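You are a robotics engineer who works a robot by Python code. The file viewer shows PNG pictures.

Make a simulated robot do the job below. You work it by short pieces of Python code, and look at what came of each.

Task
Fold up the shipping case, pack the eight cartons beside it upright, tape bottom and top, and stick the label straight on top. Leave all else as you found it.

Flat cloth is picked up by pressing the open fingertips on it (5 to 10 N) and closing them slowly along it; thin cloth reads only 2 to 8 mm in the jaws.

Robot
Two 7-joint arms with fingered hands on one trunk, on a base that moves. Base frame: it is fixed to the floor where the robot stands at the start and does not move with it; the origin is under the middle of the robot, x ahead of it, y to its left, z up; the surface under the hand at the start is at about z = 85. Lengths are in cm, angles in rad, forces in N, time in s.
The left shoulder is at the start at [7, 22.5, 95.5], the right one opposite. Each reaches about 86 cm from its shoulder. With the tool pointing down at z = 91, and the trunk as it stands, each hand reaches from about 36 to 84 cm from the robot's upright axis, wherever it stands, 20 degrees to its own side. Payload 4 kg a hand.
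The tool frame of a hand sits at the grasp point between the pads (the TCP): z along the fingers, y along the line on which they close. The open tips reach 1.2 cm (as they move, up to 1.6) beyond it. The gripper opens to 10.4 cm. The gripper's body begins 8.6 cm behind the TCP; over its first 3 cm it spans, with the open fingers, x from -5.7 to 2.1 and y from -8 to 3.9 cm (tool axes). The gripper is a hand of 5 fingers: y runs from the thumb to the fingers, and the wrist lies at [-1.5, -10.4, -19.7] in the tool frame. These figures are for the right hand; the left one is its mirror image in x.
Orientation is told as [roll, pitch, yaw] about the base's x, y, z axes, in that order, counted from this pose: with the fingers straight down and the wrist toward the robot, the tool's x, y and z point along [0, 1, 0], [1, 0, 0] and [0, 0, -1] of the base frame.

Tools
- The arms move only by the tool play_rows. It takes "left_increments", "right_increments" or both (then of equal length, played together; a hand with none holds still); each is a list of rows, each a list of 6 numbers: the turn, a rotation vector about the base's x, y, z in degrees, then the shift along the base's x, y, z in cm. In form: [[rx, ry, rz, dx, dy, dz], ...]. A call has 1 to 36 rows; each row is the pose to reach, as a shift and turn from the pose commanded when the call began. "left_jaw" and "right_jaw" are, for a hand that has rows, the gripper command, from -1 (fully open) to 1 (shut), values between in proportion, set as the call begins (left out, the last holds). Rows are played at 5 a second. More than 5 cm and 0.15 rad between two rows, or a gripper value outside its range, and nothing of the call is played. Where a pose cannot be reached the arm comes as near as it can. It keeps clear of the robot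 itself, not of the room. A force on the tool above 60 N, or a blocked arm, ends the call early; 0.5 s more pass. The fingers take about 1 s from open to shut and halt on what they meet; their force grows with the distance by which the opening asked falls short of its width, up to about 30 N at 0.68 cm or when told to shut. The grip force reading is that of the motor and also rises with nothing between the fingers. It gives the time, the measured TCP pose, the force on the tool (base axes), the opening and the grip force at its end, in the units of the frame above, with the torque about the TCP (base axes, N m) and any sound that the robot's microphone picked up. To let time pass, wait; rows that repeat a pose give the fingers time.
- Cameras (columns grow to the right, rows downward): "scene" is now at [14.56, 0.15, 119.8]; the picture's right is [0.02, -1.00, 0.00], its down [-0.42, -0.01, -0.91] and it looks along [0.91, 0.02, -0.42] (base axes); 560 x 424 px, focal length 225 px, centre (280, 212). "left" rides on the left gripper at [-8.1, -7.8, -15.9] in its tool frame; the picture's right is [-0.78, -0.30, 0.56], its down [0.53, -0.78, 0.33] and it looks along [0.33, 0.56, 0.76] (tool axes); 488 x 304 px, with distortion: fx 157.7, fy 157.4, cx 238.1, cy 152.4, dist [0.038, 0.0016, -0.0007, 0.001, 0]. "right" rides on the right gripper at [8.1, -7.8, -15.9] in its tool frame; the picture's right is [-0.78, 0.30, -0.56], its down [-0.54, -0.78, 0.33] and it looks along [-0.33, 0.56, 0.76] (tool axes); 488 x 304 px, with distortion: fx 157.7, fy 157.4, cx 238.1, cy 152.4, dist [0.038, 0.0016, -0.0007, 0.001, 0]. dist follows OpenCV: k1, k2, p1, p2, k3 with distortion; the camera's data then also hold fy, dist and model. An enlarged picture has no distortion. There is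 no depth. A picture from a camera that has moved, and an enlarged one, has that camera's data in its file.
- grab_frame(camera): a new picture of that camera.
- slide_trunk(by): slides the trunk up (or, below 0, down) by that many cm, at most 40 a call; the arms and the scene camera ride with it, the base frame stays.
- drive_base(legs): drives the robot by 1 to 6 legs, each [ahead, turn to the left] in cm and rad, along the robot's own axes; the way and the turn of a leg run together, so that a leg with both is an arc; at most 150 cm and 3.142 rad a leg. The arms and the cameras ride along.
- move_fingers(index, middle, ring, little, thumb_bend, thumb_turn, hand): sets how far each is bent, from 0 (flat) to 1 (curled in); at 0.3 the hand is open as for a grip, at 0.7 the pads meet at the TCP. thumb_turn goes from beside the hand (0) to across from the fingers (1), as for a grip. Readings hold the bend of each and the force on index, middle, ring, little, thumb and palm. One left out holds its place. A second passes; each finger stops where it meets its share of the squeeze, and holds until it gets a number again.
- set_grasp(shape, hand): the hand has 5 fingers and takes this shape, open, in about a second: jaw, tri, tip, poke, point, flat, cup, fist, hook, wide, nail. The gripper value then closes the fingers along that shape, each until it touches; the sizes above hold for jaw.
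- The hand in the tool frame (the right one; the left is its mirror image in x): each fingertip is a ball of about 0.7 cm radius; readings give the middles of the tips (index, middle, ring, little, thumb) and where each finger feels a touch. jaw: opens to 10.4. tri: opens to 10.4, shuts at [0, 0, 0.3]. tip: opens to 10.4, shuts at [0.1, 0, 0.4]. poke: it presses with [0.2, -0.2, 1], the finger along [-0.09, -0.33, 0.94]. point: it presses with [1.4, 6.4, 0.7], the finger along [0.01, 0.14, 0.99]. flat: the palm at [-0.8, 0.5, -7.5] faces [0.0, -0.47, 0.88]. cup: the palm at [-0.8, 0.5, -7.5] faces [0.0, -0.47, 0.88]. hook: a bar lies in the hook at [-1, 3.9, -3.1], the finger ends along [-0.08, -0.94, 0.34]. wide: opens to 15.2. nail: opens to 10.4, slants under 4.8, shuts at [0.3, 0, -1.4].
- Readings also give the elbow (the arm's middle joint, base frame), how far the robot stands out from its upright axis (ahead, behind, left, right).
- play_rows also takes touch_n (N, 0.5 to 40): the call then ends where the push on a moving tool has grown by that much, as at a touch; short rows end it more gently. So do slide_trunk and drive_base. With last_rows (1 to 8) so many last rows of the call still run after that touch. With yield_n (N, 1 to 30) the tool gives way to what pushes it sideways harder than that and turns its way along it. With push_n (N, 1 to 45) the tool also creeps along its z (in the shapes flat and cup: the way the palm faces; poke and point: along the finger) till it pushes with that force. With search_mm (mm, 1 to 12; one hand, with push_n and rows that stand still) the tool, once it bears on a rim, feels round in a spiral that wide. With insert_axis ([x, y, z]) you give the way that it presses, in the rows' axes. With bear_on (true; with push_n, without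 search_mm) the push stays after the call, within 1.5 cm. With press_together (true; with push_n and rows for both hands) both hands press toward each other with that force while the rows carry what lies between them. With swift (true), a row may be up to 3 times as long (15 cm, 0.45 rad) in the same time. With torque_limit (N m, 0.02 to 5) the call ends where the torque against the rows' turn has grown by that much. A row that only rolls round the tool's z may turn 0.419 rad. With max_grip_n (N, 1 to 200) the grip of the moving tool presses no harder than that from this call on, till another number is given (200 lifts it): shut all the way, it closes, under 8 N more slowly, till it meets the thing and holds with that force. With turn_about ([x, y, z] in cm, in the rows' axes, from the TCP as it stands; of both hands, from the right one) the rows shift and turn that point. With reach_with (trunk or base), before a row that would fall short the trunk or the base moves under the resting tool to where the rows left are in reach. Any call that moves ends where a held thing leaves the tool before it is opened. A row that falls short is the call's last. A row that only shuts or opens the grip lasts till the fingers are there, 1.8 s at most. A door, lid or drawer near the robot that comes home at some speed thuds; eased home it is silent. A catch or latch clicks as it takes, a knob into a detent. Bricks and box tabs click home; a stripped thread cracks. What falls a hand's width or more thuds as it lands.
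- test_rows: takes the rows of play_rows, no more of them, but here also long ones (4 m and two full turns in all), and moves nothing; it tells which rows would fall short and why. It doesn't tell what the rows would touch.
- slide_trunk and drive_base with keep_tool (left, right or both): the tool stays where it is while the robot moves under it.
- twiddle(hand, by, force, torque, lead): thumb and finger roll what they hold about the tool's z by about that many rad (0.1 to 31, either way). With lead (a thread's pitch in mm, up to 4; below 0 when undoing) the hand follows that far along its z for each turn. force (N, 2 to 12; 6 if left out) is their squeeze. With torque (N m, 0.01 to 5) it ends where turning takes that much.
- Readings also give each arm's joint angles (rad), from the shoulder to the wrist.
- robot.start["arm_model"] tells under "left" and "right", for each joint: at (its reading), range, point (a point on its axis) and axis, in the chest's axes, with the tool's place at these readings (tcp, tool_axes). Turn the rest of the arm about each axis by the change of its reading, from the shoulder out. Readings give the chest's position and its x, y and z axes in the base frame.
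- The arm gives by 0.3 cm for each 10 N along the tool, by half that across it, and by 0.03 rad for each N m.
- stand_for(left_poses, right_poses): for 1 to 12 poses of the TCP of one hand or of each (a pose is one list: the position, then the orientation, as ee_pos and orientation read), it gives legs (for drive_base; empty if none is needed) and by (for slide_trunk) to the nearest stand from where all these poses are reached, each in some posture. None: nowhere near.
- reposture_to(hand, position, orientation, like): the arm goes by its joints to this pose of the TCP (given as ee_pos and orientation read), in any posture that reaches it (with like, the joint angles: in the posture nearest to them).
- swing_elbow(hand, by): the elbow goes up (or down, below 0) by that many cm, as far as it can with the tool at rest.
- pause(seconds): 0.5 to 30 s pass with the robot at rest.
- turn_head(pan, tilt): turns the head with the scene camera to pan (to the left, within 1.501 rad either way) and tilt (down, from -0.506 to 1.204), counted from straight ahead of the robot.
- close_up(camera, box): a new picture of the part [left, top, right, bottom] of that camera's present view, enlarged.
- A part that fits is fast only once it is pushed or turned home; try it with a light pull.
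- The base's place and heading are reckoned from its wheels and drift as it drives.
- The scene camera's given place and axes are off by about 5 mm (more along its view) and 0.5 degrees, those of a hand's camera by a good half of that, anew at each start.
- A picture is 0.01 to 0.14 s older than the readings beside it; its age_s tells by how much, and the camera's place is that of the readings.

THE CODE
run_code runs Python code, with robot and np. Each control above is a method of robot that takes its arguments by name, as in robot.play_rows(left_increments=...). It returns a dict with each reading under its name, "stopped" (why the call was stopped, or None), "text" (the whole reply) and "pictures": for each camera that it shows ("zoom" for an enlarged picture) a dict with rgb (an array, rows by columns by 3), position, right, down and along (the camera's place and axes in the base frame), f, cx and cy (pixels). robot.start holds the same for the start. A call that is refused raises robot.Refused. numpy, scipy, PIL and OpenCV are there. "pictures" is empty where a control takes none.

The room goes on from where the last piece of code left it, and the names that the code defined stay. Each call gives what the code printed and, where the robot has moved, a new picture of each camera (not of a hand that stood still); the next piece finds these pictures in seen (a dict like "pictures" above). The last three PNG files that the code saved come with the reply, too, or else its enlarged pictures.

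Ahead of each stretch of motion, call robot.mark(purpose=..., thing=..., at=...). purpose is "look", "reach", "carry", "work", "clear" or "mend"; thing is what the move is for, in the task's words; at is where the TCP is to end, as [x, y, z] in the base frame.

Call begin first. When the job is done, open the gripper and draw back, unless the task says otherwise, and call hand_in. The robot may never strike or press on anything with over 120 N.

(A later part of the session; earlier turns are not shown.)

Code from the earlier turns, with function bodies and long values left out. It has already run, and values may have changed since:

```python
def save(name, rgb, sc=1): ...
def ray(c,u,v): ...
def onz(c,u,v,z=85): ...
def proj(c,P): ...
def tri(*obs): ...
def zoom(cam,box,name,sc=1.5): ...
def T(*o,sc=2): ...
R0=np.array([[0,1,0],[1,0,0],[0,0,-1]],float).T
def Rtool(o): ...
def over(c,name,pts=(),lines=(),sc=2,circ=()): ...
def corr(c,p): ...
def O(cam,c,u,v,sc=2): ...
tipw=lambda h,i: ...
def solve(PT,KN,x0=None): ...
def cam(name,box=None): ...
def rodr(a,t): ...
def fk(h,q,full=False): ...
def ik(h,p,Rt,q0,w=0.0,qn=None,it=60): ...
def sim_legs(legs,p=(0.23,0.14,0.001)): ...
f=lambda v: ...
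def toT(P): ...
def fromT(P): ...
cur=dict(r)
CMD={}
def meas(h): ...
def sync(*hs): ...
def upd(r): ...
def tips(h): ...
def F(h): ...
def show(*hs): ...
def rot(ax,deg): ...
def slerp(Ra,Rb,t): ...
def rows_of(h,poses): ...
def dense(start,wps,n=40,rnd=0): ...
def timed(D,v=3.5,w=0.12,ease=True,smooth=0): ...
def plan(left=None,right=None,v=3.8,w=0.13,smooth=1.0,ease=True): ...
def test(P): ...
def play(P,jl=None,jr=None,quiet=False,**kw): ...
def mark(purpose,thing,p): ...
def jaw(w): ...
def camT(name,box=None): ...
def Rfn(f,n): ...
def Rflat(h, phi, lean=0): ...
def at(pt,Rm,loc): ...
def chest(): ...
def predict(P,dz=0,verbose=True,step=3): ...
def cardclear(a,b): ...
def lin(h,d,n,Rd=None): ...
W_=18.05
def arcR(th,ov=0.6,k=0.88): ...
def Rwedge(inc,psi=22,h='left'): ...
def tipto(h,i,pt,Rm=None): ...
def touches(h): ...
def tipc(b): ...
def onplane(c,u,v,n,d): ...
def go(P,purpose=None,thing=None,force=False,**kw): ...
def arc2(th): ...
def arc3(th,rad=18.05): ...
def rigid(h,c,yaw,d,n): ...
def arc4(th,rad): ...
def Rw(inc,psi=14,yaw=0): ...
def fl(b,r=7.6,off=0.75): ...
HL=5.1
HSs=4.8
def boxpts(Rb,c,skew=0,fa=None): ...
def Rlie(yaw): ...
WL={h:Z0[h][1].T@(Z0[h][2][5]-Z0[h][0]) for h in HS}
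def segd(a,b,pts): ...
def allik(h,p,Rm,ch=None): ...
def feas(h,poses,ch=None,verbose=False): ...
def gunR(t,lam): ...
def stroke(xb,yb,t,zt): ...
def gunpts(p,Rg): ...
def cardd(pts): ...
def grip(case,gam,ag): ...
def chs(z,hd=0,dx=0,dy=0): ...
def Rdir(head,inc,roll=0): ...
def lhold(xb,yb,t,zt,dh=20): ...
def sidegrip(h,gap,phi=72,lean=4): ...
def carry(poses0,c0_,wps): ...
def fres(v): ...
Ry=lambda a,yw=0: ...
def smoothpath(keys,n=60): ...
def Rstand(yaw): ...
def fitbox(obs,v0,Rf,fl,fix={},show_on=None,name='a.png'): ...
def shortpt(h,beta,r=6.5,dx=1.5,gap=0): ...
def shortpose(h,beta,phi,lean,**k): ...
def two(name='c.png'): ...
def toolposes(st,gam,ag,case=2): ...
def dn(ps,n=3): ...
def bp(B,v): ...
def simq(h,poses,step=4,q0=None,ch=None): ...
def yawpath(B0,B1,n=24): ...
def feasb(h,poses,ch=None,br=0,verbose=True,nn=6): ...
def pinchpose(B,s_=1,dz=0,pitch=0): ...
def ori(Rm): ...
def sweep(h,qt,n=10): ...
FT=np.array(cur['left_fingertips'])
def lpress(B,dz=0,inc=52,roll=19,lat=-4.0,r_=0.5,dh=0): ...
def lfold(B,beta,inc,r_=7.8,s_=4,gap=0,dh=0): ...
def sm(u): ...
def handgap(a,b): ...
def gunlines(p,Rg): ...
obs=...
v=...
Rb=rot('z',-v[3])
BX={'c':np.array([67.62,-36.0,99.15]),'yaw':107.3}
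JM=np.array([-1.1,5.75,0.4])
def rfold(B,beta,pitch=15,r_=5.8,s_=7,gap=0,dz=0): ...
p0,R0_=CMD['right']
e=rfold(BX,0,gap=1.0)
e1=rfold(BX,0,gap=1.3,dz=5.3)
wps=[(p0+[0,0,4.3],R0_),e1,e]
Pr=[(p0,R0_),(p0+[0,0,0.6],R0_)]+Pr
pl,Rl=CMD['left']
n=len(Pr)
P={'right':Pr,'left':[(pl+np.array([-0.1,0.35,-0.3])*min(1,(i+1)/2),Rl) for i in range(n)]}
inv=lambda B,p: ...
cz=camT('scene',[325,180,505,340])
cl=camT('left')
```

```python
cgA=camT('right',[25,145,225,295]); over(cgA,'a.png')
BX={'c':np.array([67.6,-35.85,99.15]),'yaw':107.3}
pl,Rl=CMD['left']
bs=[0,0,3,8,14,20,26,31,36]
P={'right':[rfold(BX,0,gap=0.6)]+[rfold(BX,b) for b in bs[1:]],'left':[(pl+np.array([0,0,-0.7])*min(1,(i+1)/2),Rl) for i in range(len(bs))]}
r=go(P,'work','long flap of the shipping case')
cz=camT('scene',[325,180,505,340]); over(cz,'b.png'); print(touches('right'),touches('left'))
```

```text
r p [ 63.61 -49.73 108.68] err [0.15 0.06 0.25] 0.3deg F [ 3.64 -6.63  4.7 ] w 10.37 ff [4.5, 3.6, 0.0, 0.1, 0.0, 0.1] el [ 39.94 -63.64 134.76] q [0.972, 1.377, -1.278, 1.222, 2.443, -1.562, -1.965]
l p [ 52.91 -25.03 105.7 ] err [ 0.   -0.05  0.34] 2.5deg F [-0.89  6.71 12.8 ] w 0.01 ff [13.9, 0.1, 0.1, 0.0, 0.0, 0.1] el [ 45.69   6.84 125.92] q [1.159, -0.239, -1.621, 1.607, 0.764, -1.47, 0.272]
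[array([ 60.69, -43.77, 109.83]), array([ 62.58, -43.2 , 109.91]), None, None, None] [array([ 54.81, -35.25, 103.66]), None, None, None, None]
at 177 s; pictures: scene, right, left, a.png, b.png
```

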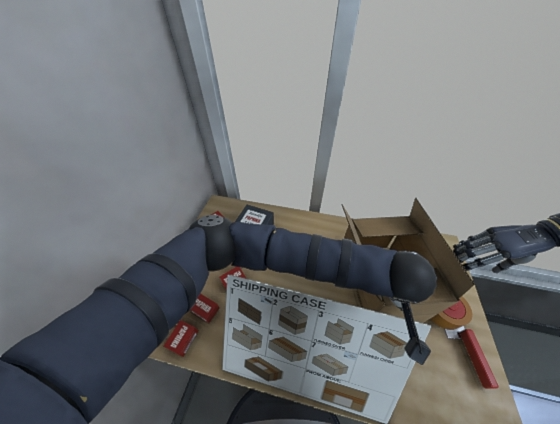

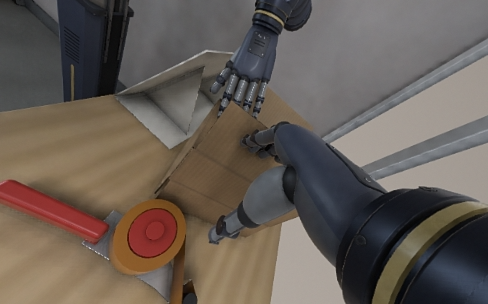

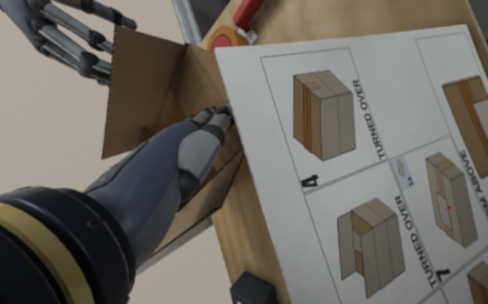

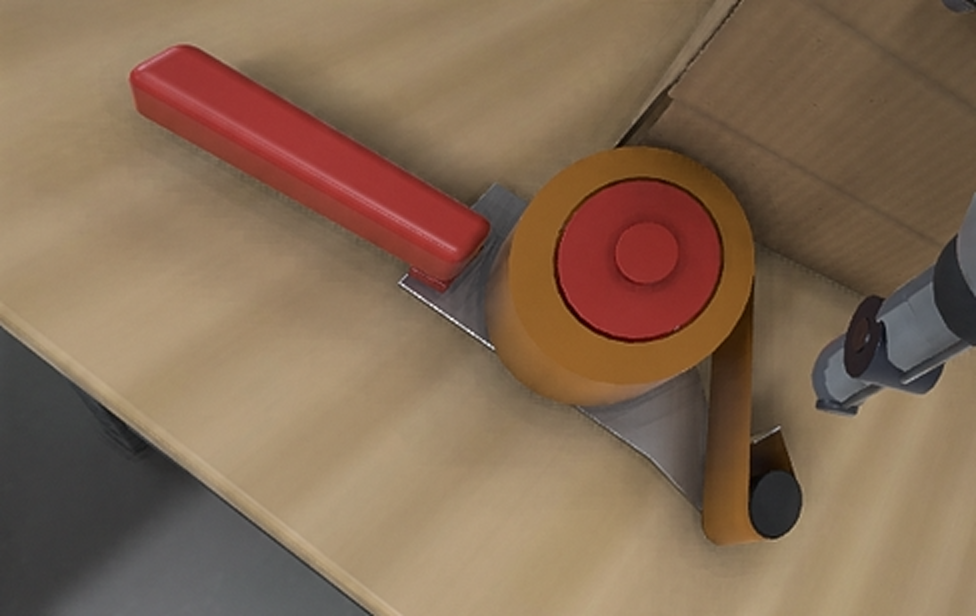

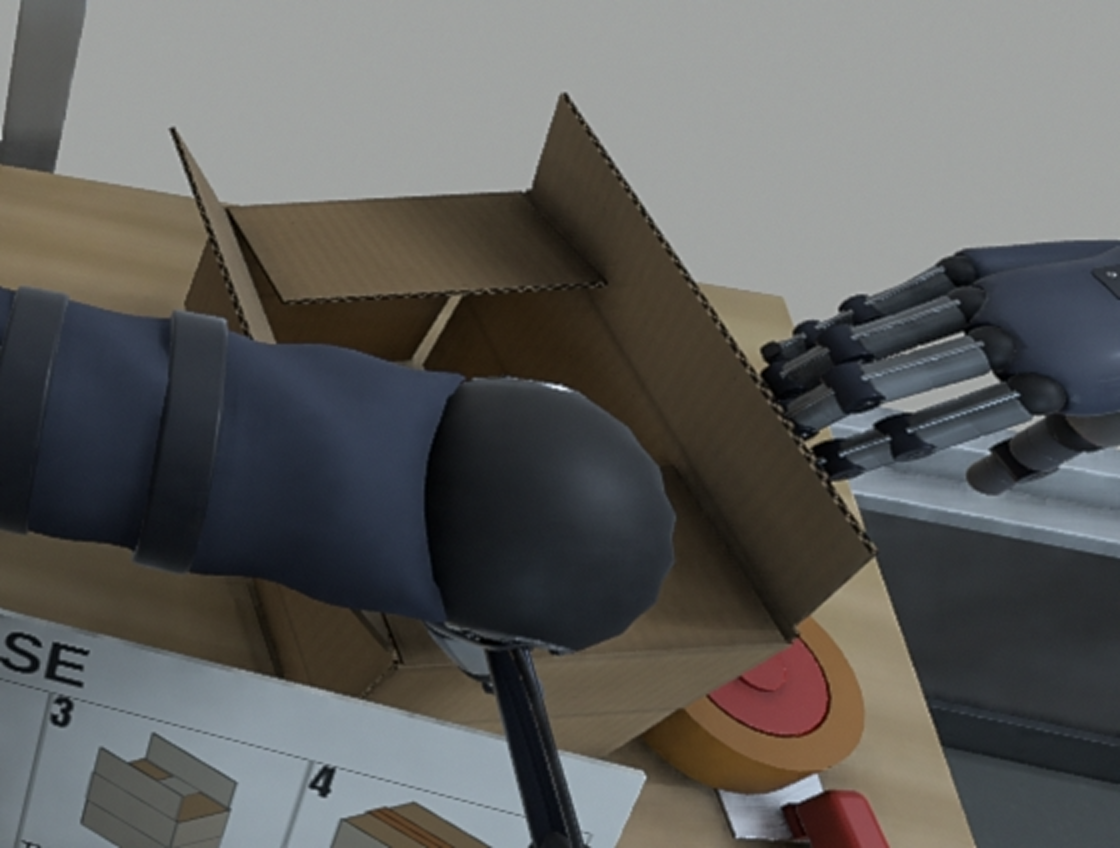

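```python
cl=camT('left'); cr=camT('right'); two()
obs=[(('y+',1,1,'t'),cz,877,552),(('y+',1,-1,'t'),cz,567,92),(('y-',1,-1,'t'),cz,171,128),
(('x+',1,-1,'w'),cz,400,664),(('x+',1,1,'w'),cz,790,641),(('x-',1,1,'t'),cz,606,283),(('x-',1,-1,'t'),cz,285,301),(('x-',1,1,'w'),cz,526,191),(('y-',-1,-1,'w'),cz,186,305),
(('y+',1,-1,'t'),cl,206,316),(('y+',1,1,'t'),cl,230,53),(('y+',-1,1,'t'),cr,312,389),(('y+',1,1,'w'),cr,368,306)]
v,Pn=fitbox(obs,[68,-35.5,99.15,106,2.4,0,0,15,-31,80],Rstand,[('y+',1),('y-',1),('x-',1)],show_on=cz)
print([Pn[(s_,-1,k,'t')] for s_ in ('y+','y-') for k in (1,-1)]); print(cur['left_touch'],cur['left_fingertips'][0],cur['left_torque'])
```

```text
fit [ 66.62 -33.55  99.16 109.18   2.39   0.25  -0.46  13.67 -31.52  73.18] res 10.1
[array([ 57.42, -46.59,  84.88]), array([ 81.45, -38.23,  85.11]), array([ 52.01, -28.74,  84.91]), array([ 76.04, -20.38,  85.14])]
[[-1.56, 10.23, -2.25], None, None, None, None] [-1.21, 9.55, -2.39] [-1.24, -0.44, 0.03]
at 177 s; pictures: c.png, a.png
```

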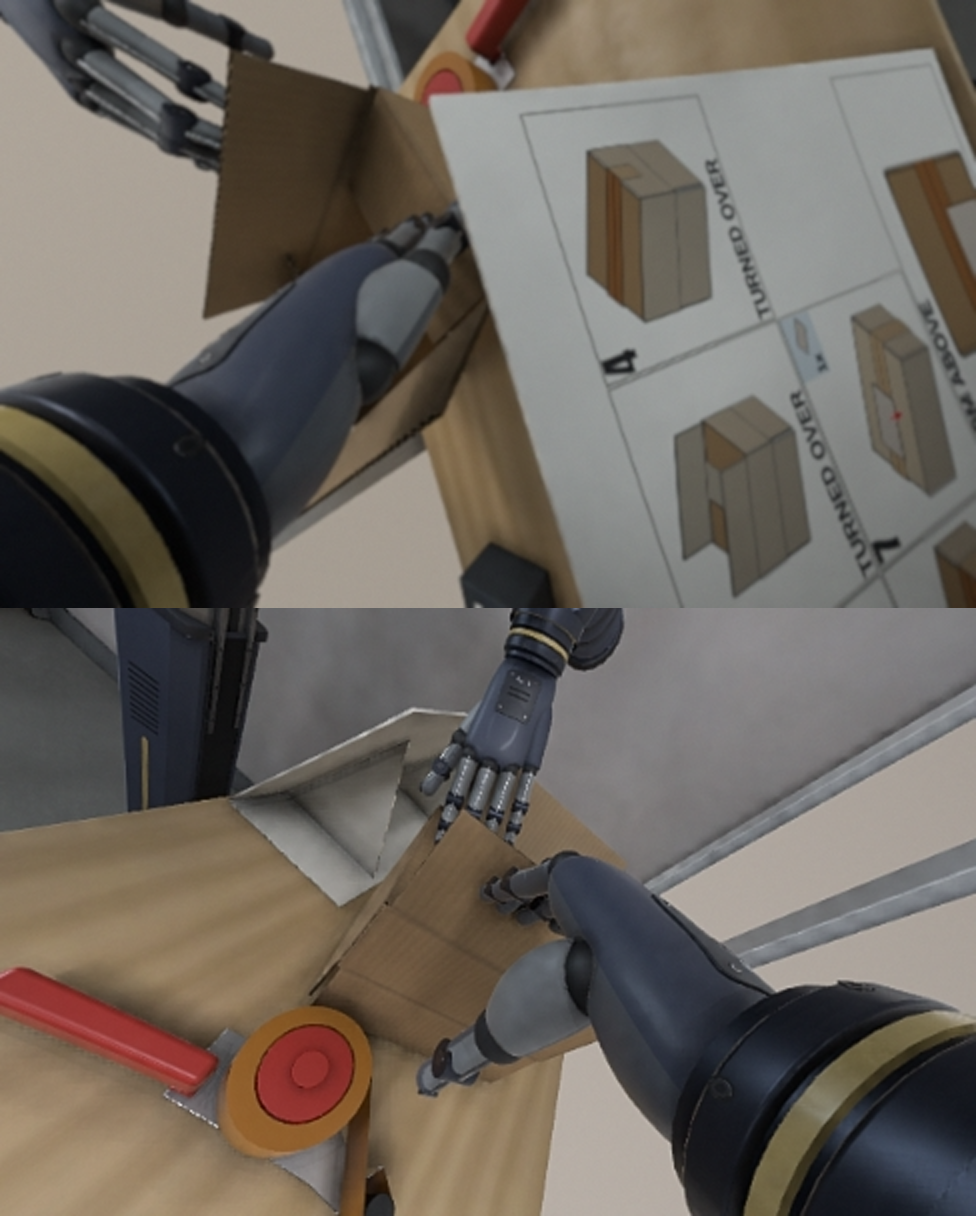

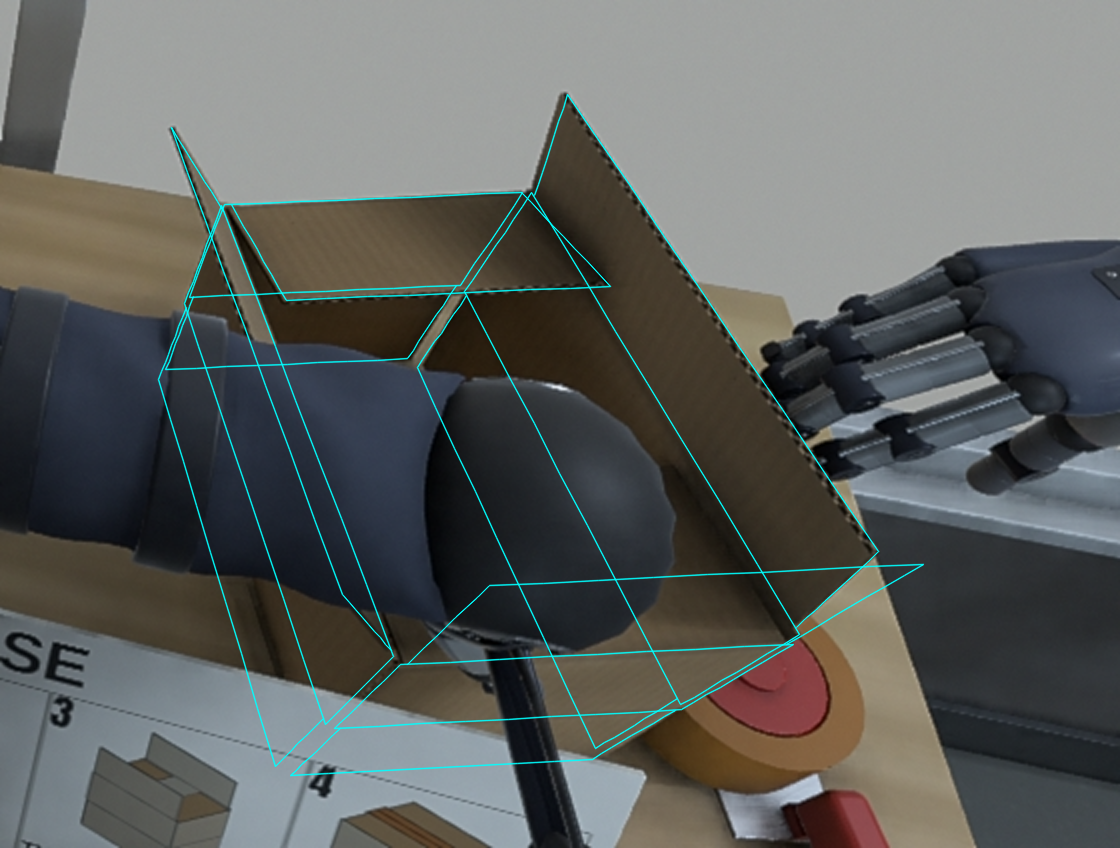

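```python
BX={'c':np.array([66.7,-33.9,99.1]),'yaw':109.0}
def spider(B,dz=0,lat=-1.5,lean=12,pitch=0,s_=-0.6):
    Rm=rot('z',B['yaw']-90)@rot('x',-lean)@rot('y',-pitch)@R0
    return at(bp(B,[s_,lat,HSs+1.0+dz]),Rm,[0,0,-2.0])
p,Rm=spider(BX); print(np.array([inv(BX,p+Rm@t) for t in FT]),'wrist',p+Rm@WL['left'],inv(BX,p+Rm@WL['left']))
pl,Rl=CMD['left']
up=(pl+[0,0.5,9.5],Rl); hv=spider(BX,dz=12)
Pl=plan(left=[up,hv],v=3.2)['left']
q=simq('left',Pl+dense(hv,[spider(BX,dz=-1)],n=4),step=3)
print([(FT@b.T+a)[:,2].min().round(1) for a,b in Pl])
for ln in (12,20): print(feasb('left',dense(spider(BX,dz=12,lean=ln),[spider(BX,dz=-1,lean=ln)],n=4),None,0,nn=2))
```

```text
[[-10.12  -0.49   6.54]
 [-11.32  -2.51   5.47]
 [-10.45  -4.83   5.52]
 [ -8.07  -7.22   6.21]
 [ -6.28   2.     9.29]] wrist [ 55.23 -30.82 121.93] [ 9.84 -6.64 22.83]
l 2 e0.0 el [ 46.95   6.01 129.62] wr [ 46.59 -24.7  134.34] card 11.3 [ 1.27 -0.27 -1.5   1.64  0.89 -1.62  0.25]
l 5 e0.0 el [ 46.88   5.41 129.63] wr [ 48.37 -24.94 136.1 ] card 11.3 [ 1.26 -0.29 -1.43  1.58  0.82 -1.64  0.46]
l 8 e0.0 el [ 46.38   4.23 128.59] wr [ 50.34 -25.76 135.67] card 10.3 [ 1.22 -0.32 -1.39  1.49  0.68 -1.63  0.74]
l 11 e0.0 el [ 45.71   2.44 127.72] wr [ 52.07 -27.06 135.09] card 9.5 [ 1.18 -0.38 -1.35  1.38  0.55 -1.62  1.02]
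l 14 e0.3 el [ 47.25   2.04 134.26] wr [ 53.68 -28.36 134.39] card 16.0 [ 1.42 -0.4  -1.57  1.26  0.77 -1.46  1.54]
l 17 e6.5 el [ 47.41   2.09 135.5 ] wr [ 57.48 -27.17 132.64] card 17.2 [ 1.47 -0.4  -1.66  1.13  0.86 -1.5   1.91]
l 20 e8.0 el [ 47.34   2.17 134.68] wr [ 56.84 -25.85 125.2 ] card 11.5 [ 1.45 -0.4  -1.91  1.13  0.96 -1.33  2.02]
l 22 e3.3 el [ 44.86   1.5  126.17] wr [ 54.   -27.53 119.92] card 5.5 [ 1.14 -0.4  -1.75  1.09  0.56 -1.29  1.88]
[np.float64(104.9), np.float64(108.0), np.float64(110.8), np.float64(112.7), np.float64(113.6), np.float64(114.1), np.float64(114.6), np.float64(115.1), np.float64(115.5), np.float64(115.9), np.float64(116.2), np.float64(116.5), np.float64(116.6), np.float64(116.7), np.float64(116.8), np.float64(116.7), np.float64(116.6), np.float64(116.6)]
  br 0 sw -10 [ 1.39 -0.5  -1.55  1.08  0.71 -1.48  1.77] [ 46.27  -1.08 133.7 ]
  br 0 sw -25 [ 1.04 -0.52 -1.59  0.89  0.39 -1.31  1.73] [ 42.69  -2.65 124.69]
(-2.4, 59.5)
  br 0 sw -10 [ 1.37 -0.41 -1.56  1.21  0.67 -1.4   1.89] [ 46.91   1.5  132.93]
  br 0 sw -25 [ 1.02 -0.43 -1.6   1.02  0.34 -1.24  1.85] [ 43.13   0.08 123.49]
(-0.6, 57.8)
at 177 s; pictures: none, as the robot has not moved
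```

```python
TH=np.array([0,-9.0,-2.0])
def spider(B,dz=0,lat=-1.5,lean=25,pitch=0,s_=-0.6,dy=0):
    Rm=rot('z',B['yaw']-90+dy)@rot('x',-lean)@rot('y',-pitch)@R0
    return at(bp(B,[s_,lat,HSs+1.0+dz]),Rm,[1.5,0,-2.0])
for ln,dy,lat in ((25,0,-3.2),(25,-12,-3.8),(30,-12,-3.5),(25,-20,-4.2),(30,-20,-4)):
    p,Rm=spider(BX,lean=ln,dy=dy,lat=lat)
    print(ln,dy,feasb('left',dense(spider(BX,dz=12,lean=ln,dy=dy,lat=lat),[spider(BX,dz=-1,lean=ln,dy=dy,lat=lat)],n=4),None,0,nn=2))
    print(np.array([inv(BX,p+Rm@t) for t in list(FT[:4])+[TH,np.array([6.1,2,-8]),np.array([-8.1,-7.8,-15.9])]]).round(1).tolist())
```

```text
br 0 sw -10 [ 1.37 -0.36 -1.57  1.3   0.64 -1.36  1.97] [ 47.28   3.34 132.68]
  br 0 sw -25 [ 1.02 -0.37 -1.59  1.12  0.31 -1.21  1.92] [ 43.41   2.08 122.89]
25 0 (0.7, 56.4)
[[-10.1, -1.0, 7.4], [-11.3, -2.8, 5.9], [-10.4, -5.0, 5.4], [-8.1, -7.5, 5.5], [8.4, -1.8, 6.4], [-2.6, -9.9, 9.3], [7.2, -0.4, 22.5]]
  br 0 sw -10 [ 1.37 -0.27 -1.56  1.37  0.69 -1.22  1.79] [ 47.68   6.29 132.5 ]
  br 0 sw -25 [ 1.02 -0.28 -1.57  1.2   0.38 -1.08  1.72] [ 43.77   4.99 122.43]
25 -12 (2.5, 55.0)
[[-9.5, 0.3, 7.4], [-11.0, -1.1, 5.9], [-10.6, -3.5, 5.4], [-8.8, -6.5, 5.5], [8.5, -4.3, 6.4], [-4.0, -9.9, 9.3], [7.6, -2.7, 22.5]]
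  br 0 sw -10 [ 1.36 -0.23 -1.57  1.41  0.66 -1.15  1.86] [ 47.68   7.38 132.05]
  br 0 sw -25 [ 1.01 -0.25 -1.57  1.23  0.35 -1.    1.78] [ 43.63   6.03 121.95]
30 -12 (3.1, 54.6)
[[-9.5, 0.5, 7.6], [-11.0, -0.8, 5.9], [-10.6, -3.2, 5.3], [-8.8, -6.1, 5.2], [8.5, -4.1, 6.5], [-4.0, -9.9, 8.7], [7.3, -3.8, 22.6]]
  br 0 sw -10 [ 1.37 -0.22 -1.55  1.4   0.75 -1.12  1.65] [ 47.8    8.   132.43]
  br 0 sw -25 [ 1.02 -0.23 -1.55  1.23  0.45 -0.99  1.56] [ 43.89   6.61 122.26]
25 -20 (3.4, 54.5)
[[-8.8, 1.1, 7.4], [-10.5, -0.1, 5.9], [-10.5, -2.5, 5.4], [-9.1, -5.7, 5.5], [8.3, -6.0, 6.4], [-4.8, -9.8, 9.3], [7.7, -4.2, 22.5]]
  br 0 sw -10 [ 1.36 -0.18 -1.56  1.43  0.73 -1.04  1.7 ] [ 47.74   9.14 132.  ]
  br 0 sw -20 [ 1.06 -0.2  -1.61  1.26  0.47 -0.88  1.66] [ 44.46   7.82 123.1 ]
30 -20 (4.1, 54.2)
[[-8.9, 1.2, 7.6], [-10.5, 0.1, 5.9], [-10.5, -2.3, 5.3], [-9.1, -5.5, 5.2], [8.3, -5.9, 6.5], [-4.9, -9.9, 8.7], [7.2, -5.4, 22.6]]
at 177 s; pictures: none, as the robot has not moved
```

```python
def flappts(B,side,beta,rs=(3,6,9.05)):
    b=np.radians(beta); sg=1 if side=='R' else -1
    return np.array([bp(B,[s_,sg*(W_/2+0.15-r_*np.sin(b)),HL+r_*np.cos(b)]) for s_ in np.linspace(-12.7,12.7,26) for r_ in rs])
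hp=np.vstack([FT[:4]+k*np.array([0,-0.88,-0.47]) for k in (0,3,6,9,12,15)]+[FT[4:]])
def mind(pose,pts,hp_=None): return np.linalg.norm(((hp if hp_ is None else hp_)@pose[1].T+pose[0])[:,None]-pts[None],axis=2).min().round(1)
SPK=dict(lean=25,dy=-15,lat=-4.2,pitch=3)
hv=spider(BX,dz=7,**SPK); pl,Rl=CMD['left']; ta=pl+Rl@FT[1]; tb=hv[0]+hv[1]@FT[1]
DL=dense((pl,Rl),[(pl+[0,0,4],Rl)],n=10)
for u in np.linspace(0,1,41)[1:]:
    DL.append(at(ta+[0,0,4]+(tb-ta-[0,0,4])*u+[0,0,3*np.sin(np.pi*min(1,u*1.0))*(1-u)*1.5],slerp(Rl,hv[1],u),FT[1]))
pr,Rr=CMD['right']; e=rfold(BX,0,r_=7,s_=-2.5,gap=1.8)
DR=dense((pr,Rr),[(pr+rot('z',BX['yaw'])@[-3.3,0,0.5],Rr)],n=7)+dense((pr+rot('z',BX['yaw'])@[-3.3,0,0.5],Rr),[e],n=43)[1:]
P=timed({'left':DL,'right':DR},v=3.0,w=0.135,smooth=0.6); print(len(P['left']),test(P)); _=predict(P,step=4)
print([mind(x,flappts(BX,'L',-31)) for x in P['left']]); print([mind(x,flappts(BX,'R',8)) for x in P['left']]); print([(FT@b.T+a)[:,2].min().round(1) for a,b in P['left']])
```

```text
15 every row is in reach
l 3 e0.0 el [ 46.18   7.56 126.91] wr [ 47.67 -23.07 131.94] card 8.6 [ 1.18 -0.22 -1.49  1.65  0.78 -1.55  0.43]
l 7 e0.0 el [ 44.71   8.68 123.54] wr [ 49.61 -21.09 130.94] card 5.5 [ 1.07 -0.17 -1.39  1.64  0.6  -1.47  0.81]
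l 11 e0.0 el [ 42.62   6.77 120.23] wr [ 51.97 -21.8  128.08] card 3.0 [ 0.93 -0.22 -1.31  1.51  0.36 -1.36  1.18]
l 14 e0.0 el [ 41.74   4.11 119.57] wr [ 54.07 -23.3  127.45] card 2.8 [ 0.88 -0.29 -1.24  1.37  0.22 -1.29  1.42]
r 3 e0.0 el [ 42.82 -62.   133.43] wr [ 72.57 -66.29 125.55] card 23.7 [ 1.03  1.27 -1.26  0.99  2.39 -1.7  -2.01]
r 7 e0.0 el [ 45.61 -59.9  132.62] wr [ 75.45 -65.37 125.89] card 22.4 [ 1.1   1.17 -1.26  0.84  2.34 -1.76 -2.01]
r 11 e0.0 el [ 48.73 -57.03 132.18] wr [ 78.32 -64.43 126.24] card 20.9 [ 1.17  1.04 -1.27  0.65  2.28 -1.83 -2.04]
r 14 e0.0 el [ 51.01 -54.47 132.15] wr [ 80.07 -63.86 126.45] card 19.8 [ 1.22  0.94 -1.29  0.48  2.24 -1.89 -2.09]
[np.float64(3.7), np.float64(5.2), np.float64(6.0), np.float64(6.6), np.float64(7.1), np.float64(6.9), np.float64(6.5), np.float64(6.1), np.float64(5.5), np.float64(5.0), np.float64(4.7), np.float64(4.5), np.float64(4.5), np.float64(4.8), np.float64(5.0)]
[np.float64(11.3), np.float64(11.0), np.float64(10.6), np.float64(10.4), np.float64(10.2), np.float64(10.0), np.float64(9.6), np.float64(9.3), np.float64(9.0), np.float64(8.7), np.float64(8.5), np.float64(8.2), np.float64(8.0), np.float64(7.9), np.float64(7.8)]
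[np.float64(104.6), np.float64(106.9), np.float64(108.7), np.float64(109.9), np.float64(110.8), np.float64(111.5), np.float64(111.9), np.float64(112.1), np.float64(112.1), np.float64(112.1), np.float64(112.0), np.float64(111.9), np.float64(111.8), np.float64(111.9), np.float64(112.0)]
at 177 s; pictures: scene
```

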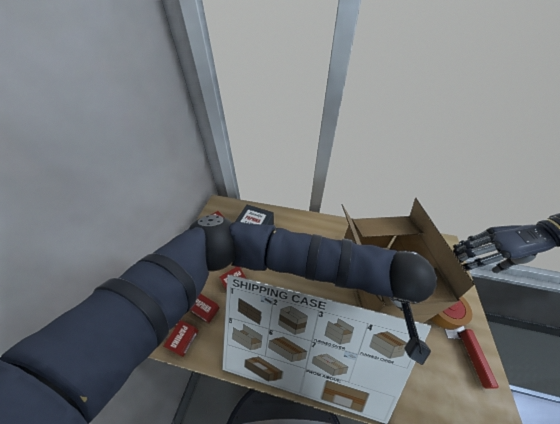

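```python
def rfold(B,beta,pitch=15,r_=7,s_=-1,gap=0,dz=0,roll=12):
    b=np.radians(beta)
    v=[s_,W_/2-r_*np.sin(b)+(1.0+gap)*np.cos(b),HL+r_*np.cos(b)+(1.0+gap)*np.sin(b)+dz]
    return at(bp(B,v),rot('z',B['yaw'])@rot('y',-pitch)@rot('x',-roll)@R0,JM)
e=rfold(BX,0,gap=1.8); print(inv(BX,e[0]+e[1]@WL['right']))
DR=dense((pr,Rr),[(pr+rot('z',BX['yaw'])@[-3.3,0,0.5],Rr)],n=7)+dense((pr+rot('z',BX['yaw'])@[-3.3,0,0.5],Rr),[e],n=43)[1:]
P=timed({'left':DL,'right':DR},v=3.0,w=0.135,smooth=0.6)
mark('mend','short flaps of the shipping case',P['left'][-1][0])
upd(robot.swing_elbow(hand='left',by=10)); show('left')
_=predict(P,step=7)
r=go({h:P[h][:8] for h in P})
```

```text
[ 2.8  32.59 27.  ]
l p [ 52.96 -25.04 105.69] err [ 0.05 -0.06  0.33] 2.4deg F [ 0.59  3.86 12.8 ] w 9.59 ff [12.5, 0.3, 0.0, 0.0, 0.0, 0.1] el [ 48.1    5.7  135.47] q [1.492, -0.298, -1.871, 1.604, 1.033, -1.199, 0.492]
l 6 e0.0 el [ 48.24   9.53 135.11] wr [ 49.13 -21.32 131.54] card 14.4 [ 1.47 -0.17 -1.71  1.65  0.93 -1.23  0.99]
l 13 e0.0 el [ 46.53   7.27 127.89] wr [ 53.64 -22.97 127.46] card 9.6 [ 1.22 -0.23 -1.58  1.4   0.53 -1.18  1.71]
l 14 e0.0 el [ 46.4    6.81 127.64] wr [ 54.07 -23.29 127.45] card 9.4 [ 1.21 -0.24 -1.57  1.38  0.5  -1.17  1.76]
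r 6 e0.0 el [ 42.53 -62.19 133.48] wr [ 72.33 -66.39 125.73] card 23.8 [ 1.02  1.28 -1.25  1.    2.42 -1.64 -2.06]
r 13 e0.0 el [ 44.57 -60.7  132.71] wr [ 74.51 -65.67 126.09] card 22.8 [ 1.06  1.2  -1.22  0.9   2.41 -1.62 -2.12]
r 14 e0.0 el [ 44.71 -60.59 132.66] wr [ 74.66 -65.62 126.1 ] card 22.7 [ 1.06  1.2  -1.22  0.89  2.41 -1.62 -2.13]
l p [ 57.3  -26.81 110.58] err [ 0.11 -0.02 -0.1 ] 0.1deg F [-0.05 -0.3  -0.1 ] w 0.0 ff [0.0, 0.0, 0.0, 0.0, 0.0, 0.0] el [ 47.04   9.71 129.28] q [1.272, -0.157, -1.564, 1.637, 0.761, -1.337, 0.977]
r p [ 68.6  -51.25 109.42] err [0.08 0.38 0.  ] 0.2deg F [ 0.2  -0.03  0.3 ] w 10.35 ff [0.0, 0.0, 0.1, 0.0, 0.0, 0.0] el [ 42.89 -61.59 133.05] q [1.023, 1.267, -1.227, 0.991, 2.409, -1.637, -2.063]
at 181 s; pictures: scene, right, left
```

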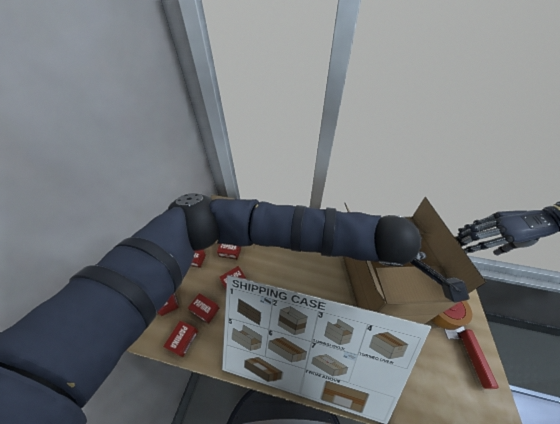

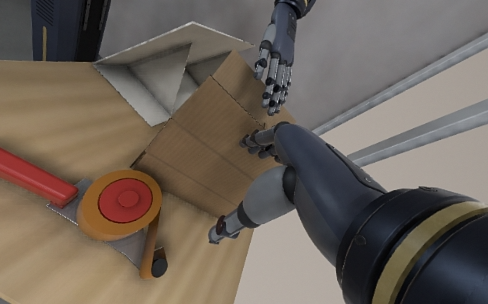

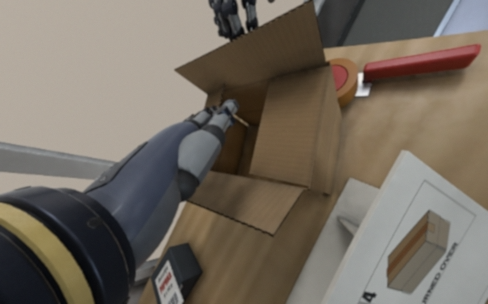

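```python
cz=camT('scene',[325,180,505,340]); over(cz,'b.png'); cl=camT('left'); cr=camT('right'); two()
clz=camT('left',[160,0,360,240]); over(clz,'a.png'); print(clz['rgb'].shape)
```

```text
(308, 488, 3)
at 181 s; pictures: b.png, c.png, a.png
```

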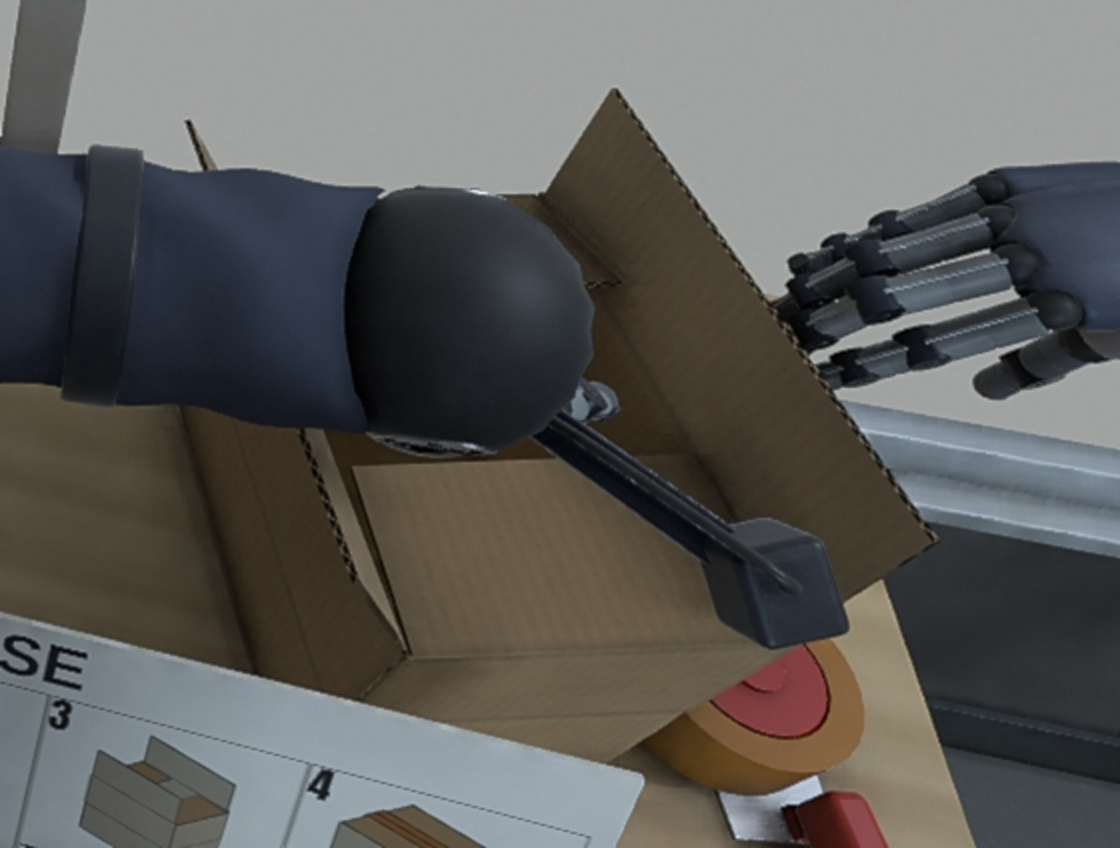

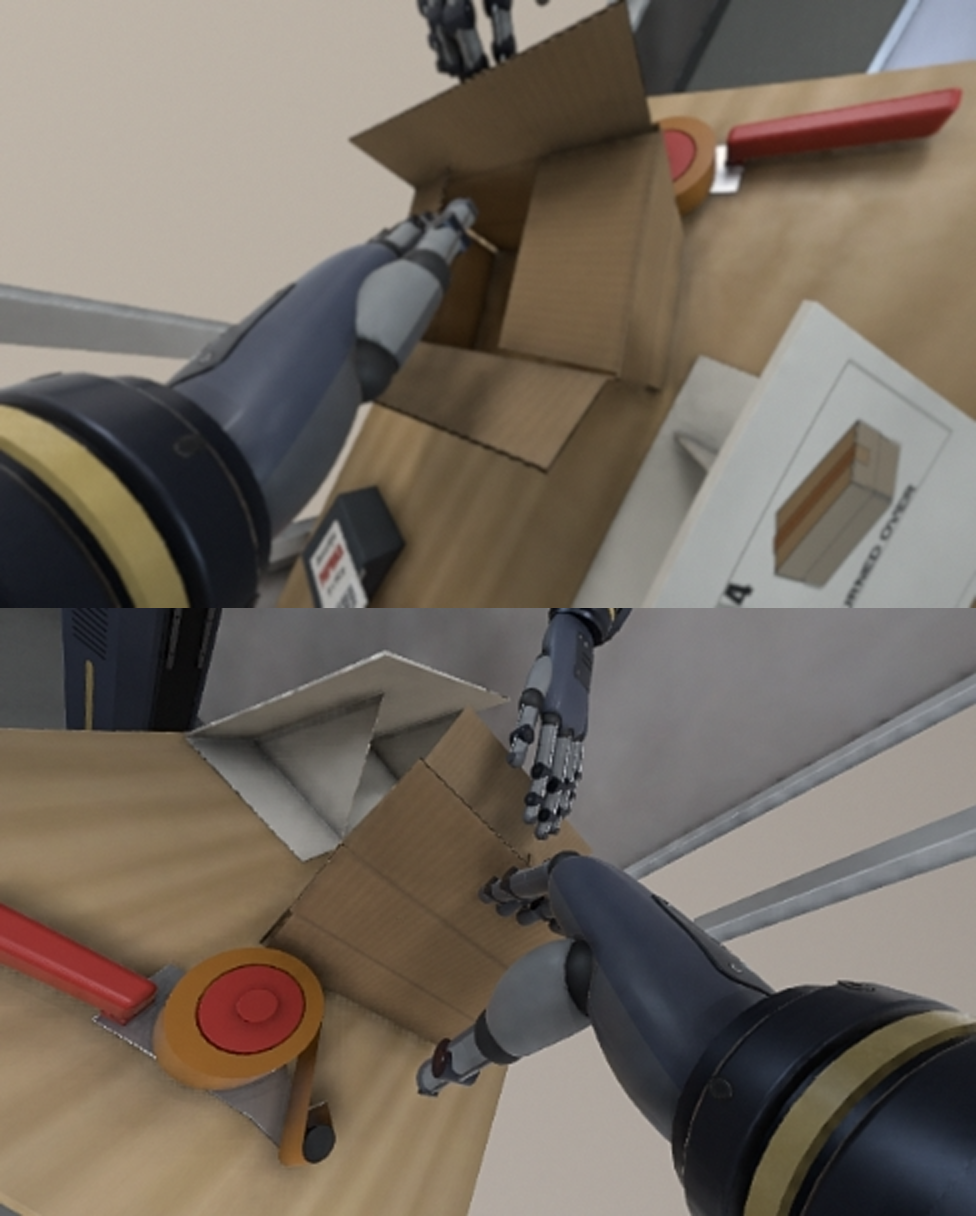

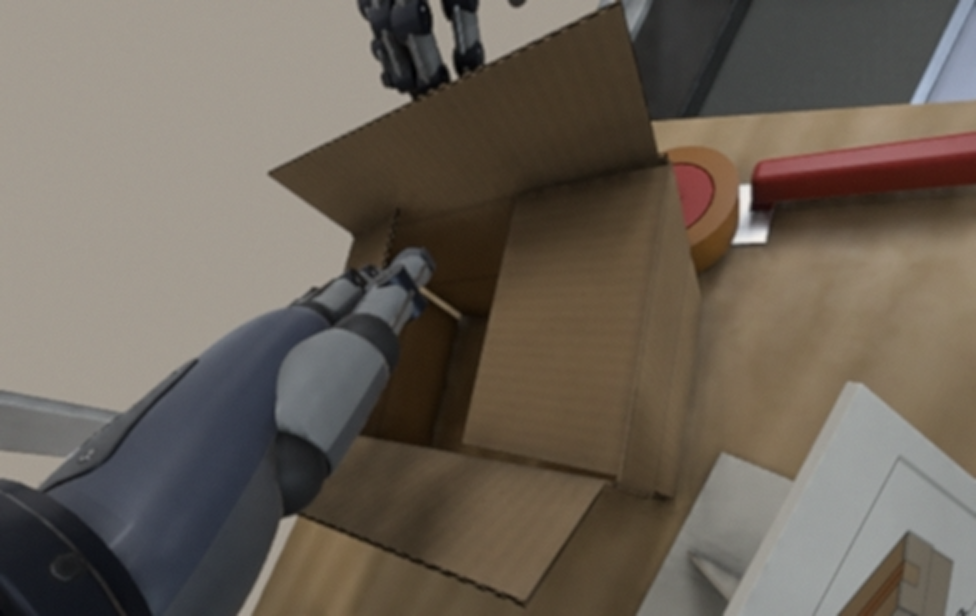

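```python
obs=[(('y+',1,1,'t'),cz,939,540),(('y+',1,-1,'t'),cz,618,88),(('y-',1,-1,'t'),cz,186,121),(('y-',1,1,'t'),cz,352,581),(('x+',1,-1,'w'),cz,409,659),(('x-',1,1,'t'),cz,622,282),(('x+',1,-1,'t'),cz,353,466),(('x+',1,1,'t'),cz,693,454),(('x-',1,1,'w'),cz,538,195),
(('y+',1,-1,'ti'),clz,269,173),(('y+',1,1,'ti'),clz,620,5),(('y-',1,1,'ti'),clz,525,602),(('x+',1,-1,'t'),clz,463,443),(('x+',1,1,'t'),clz,515,196),(('y+',1,1,'t'),cr,424,151),(('y+',1,1,'w'),cr,346,236),(('y+',-1,1,'w'),cr,294,305)]
v,Pn=fitbox(obs,[67,-34.5,99.15,108,2.4,0,0,0,-31,85,75],Rstand,[('y+',1),('y-',1),('x+',1),('x-',1)],show_on=cz)
```

```text
fit [ 66.74 -34.04  99.45 107.85   1.46   0.72   0.74   1.99 -32.15  90.24  72.95] res 2.3
at 181 s; pictures: a.png
```

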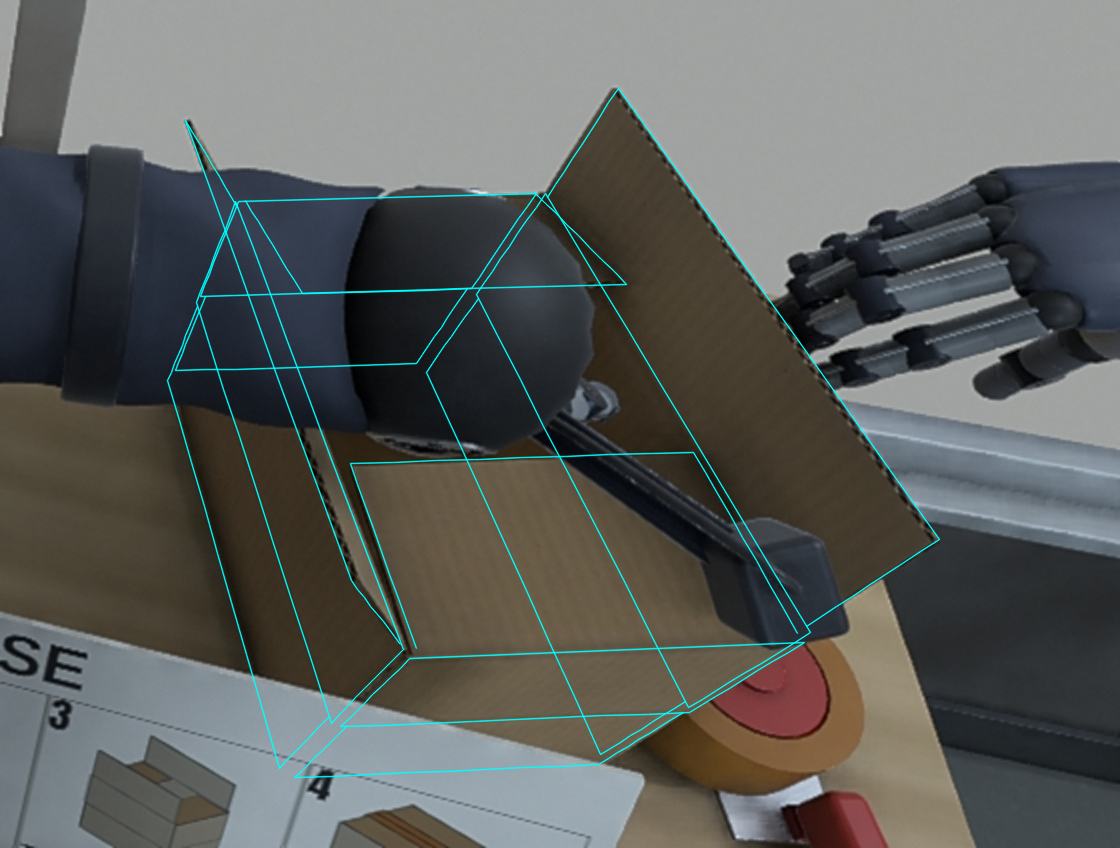

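```python
BX={'c':np.array([66.74,-34.04,99.2]),'yaw':108.0}
hv=spider(BX,dz=7,**SPK)
P=plan(left=[hv],right=[rfold(BX,2,gap=1.0)],v=3.0,w=0.135)
r=go(P,'mend','short flaps of the shipping case')
r=upd(robot.move_fingers(hand='left',thumb_turn=1.0,thumb_bend=0.12)); print(cur['left_fingertips'],cur['left_bend']); print(np.array([inv(BX,t) for t in tips('left')]))
```

```text
l p [ 66.32 -32.1  110.63] err [ 0.08 -0.05 -0.19] 0.1deg F [-0.08  0.82  0.1 ] w 0.0 ff [0.0, 0.0, 0.0, 0.0, 0.0, 0.0] el [ 46.17   6.57 126.75] q [1.173, -0.244, -1.532, 1.367, 0.482, -1.176, 1.698]
r p [ 71.9  -49.45 110.  ] err [ 0.25  0.21 -0.03] 0.4deg F [-0.26 -0.37 -0.1 ] w 10.35 ff [0.0, 0.0, 0.1, 0.1, 0.1, 0.0] el [ 44.25 -61.31 133.43] q [1.089, 1.234, -1.292, 0.974, 2.456, -1.555, -2.105]
[[-1.21, 9.66, -2.37], [1.18, 10.56, -1.93], [3.32, 9.85, -2.42], [5.51, 7.47, -3.59], [-9.16, -1.3, -3.81]] [0.0, 0.0, 0.0, 0.0, 0.32, 0.23]
[[ -9.37   0.41  14.56]
 [-10.79  -1.28  13.2 ]
 [-10.64  -3.53  12.7 ]
 [ -8.92  -6.51  12.73]
 [  3.05   4.13  18.7 ]]
at 184 s; pictures: scene, right, left
```

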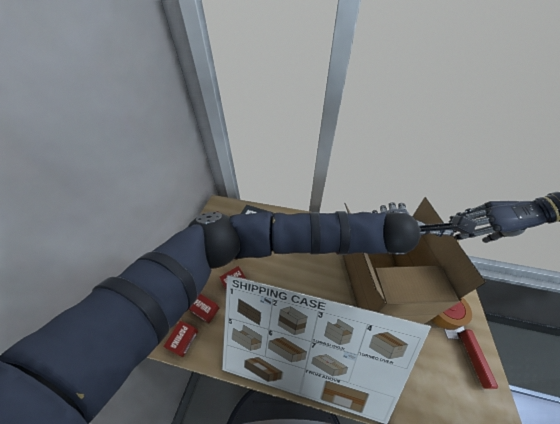

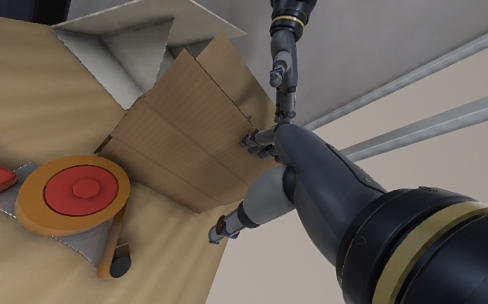

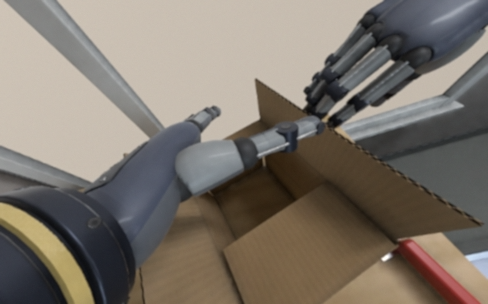

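```python
r=robot.grab_frame(camera='left'); print(list(r.keys())); print(r['text'][:1500]); print('----'); print(cur['text'][:900])
```

```text
['stopped', 'text', 'taken', 'pictures']
taken
----
time: 184.0
left_ee_pos: [70.37, -21.72, 110.65]
left_orientation: [-0.436, -0.047, 0.223]
left_contact_force: [0.1, -0.6, -0.9]
left_mean force: [0.12, -0.19, 0.03]
left_torque: [0.0, 0.0, 0.0]
left_width: 12.13
left_grip_force: 0.1
left_shape: fingers
left_bend: [0.0, 0.0, 0.0, 0.0, 0.32, 0.23]
left_finger forces: [0.0, 0.0, 0.1, 0.1, 0.0, 0.0]
left_fingertips: [[-1.21, 9.66, -2.37], [1.18, 10.56, -1.93], [3.32, 9.85, -2.42], [5.51, 7.47, -3.59], [-9.16, -1.3, -3.81]]
left_joint angles: [1.173, -0.244, -1.532, 1.368, 0.482, -1.176, 1.696]
left_elbow: [44.64, 13.48, 126.75]
right_ee_pos: [78.52, -38.03, 110.02]
right_orientation: [-0.209, -0.264, 2.044]
right_contact_force: [0.0, -0.3, -0.5]
right_mean force: [0.24, -0.08, 0.28]
right_torque: [0.0, 0.02, 0.01]
right_width: 10.35
right_grip_force: 0.1
right_shape: jaw
right_bend: [0.3, 0.3, 0.3, 0.32, 0.3, 0.97]
right_finger forces: [0.1
at 184 s; pictures: none, as the robot has not moved
```

```python
cl=camT('left'); cr=camT('right'); two(); t=robot.test_rows(left_increments=[[0,0,0,0,0,0]]); print(t['text'][:800])
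```

```text
every row is in reach
left fingertips at the last pose, as now bent (base frame): [[79.6, -19.7, 113.9], [80.2, -17.6, 112.5], [79.0, -15.6, 112.0], [76.2, -13.7, 112.0], [70.1, -28.5, 118.1]]
at 184 s; pictures: scene, c.png
```

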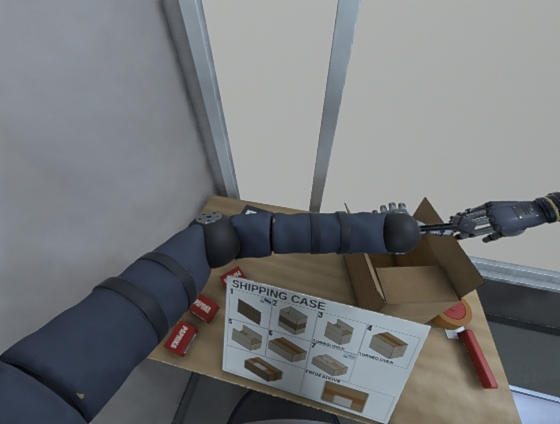

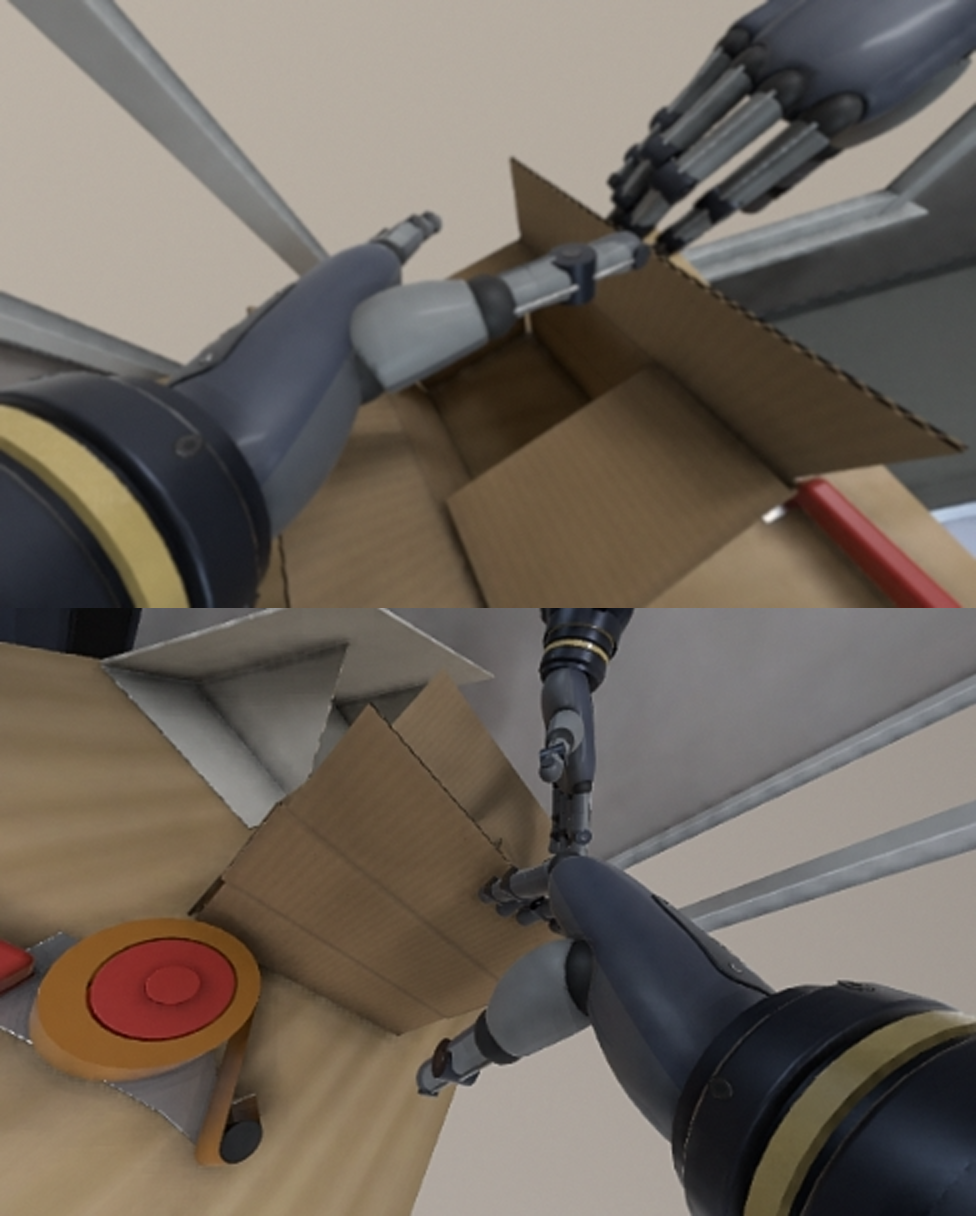

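```python
r=upd(robot.move_fingers(hand='left',thumb_turn=1.0,thumb_bend=0.15)); print(cur['left_fingertips'],cur['left_bend'],cur['left_finger forces'],cur['time'],r['stopped']); print(np.array([inv(BX,t) for t in tips('left')]))
```

```text
[[-1.21, 9.66, -2.37], [1.18, 10.56, -1.93], [3.32, 9.85, -2.42], [5.51, 7.47, -3.59], [-4.74, -7.11, -1.21]] [0.0, 0.0, 0.0, 0.01, 0.24, 0.67] [0.1, 0.1, 0.0, 0.0, 0.0, 0.0] 185.3 None
[[ -9.38   0.4   14.56]
 [-10.79  -1.29  13.2 ]
 [-10.64  -3.54  12.7 ]
 [ -8.92  -6.52  12.73]
 [  7.79  -0.05  14.21]]
at 185 s; pictures: scene, left
```

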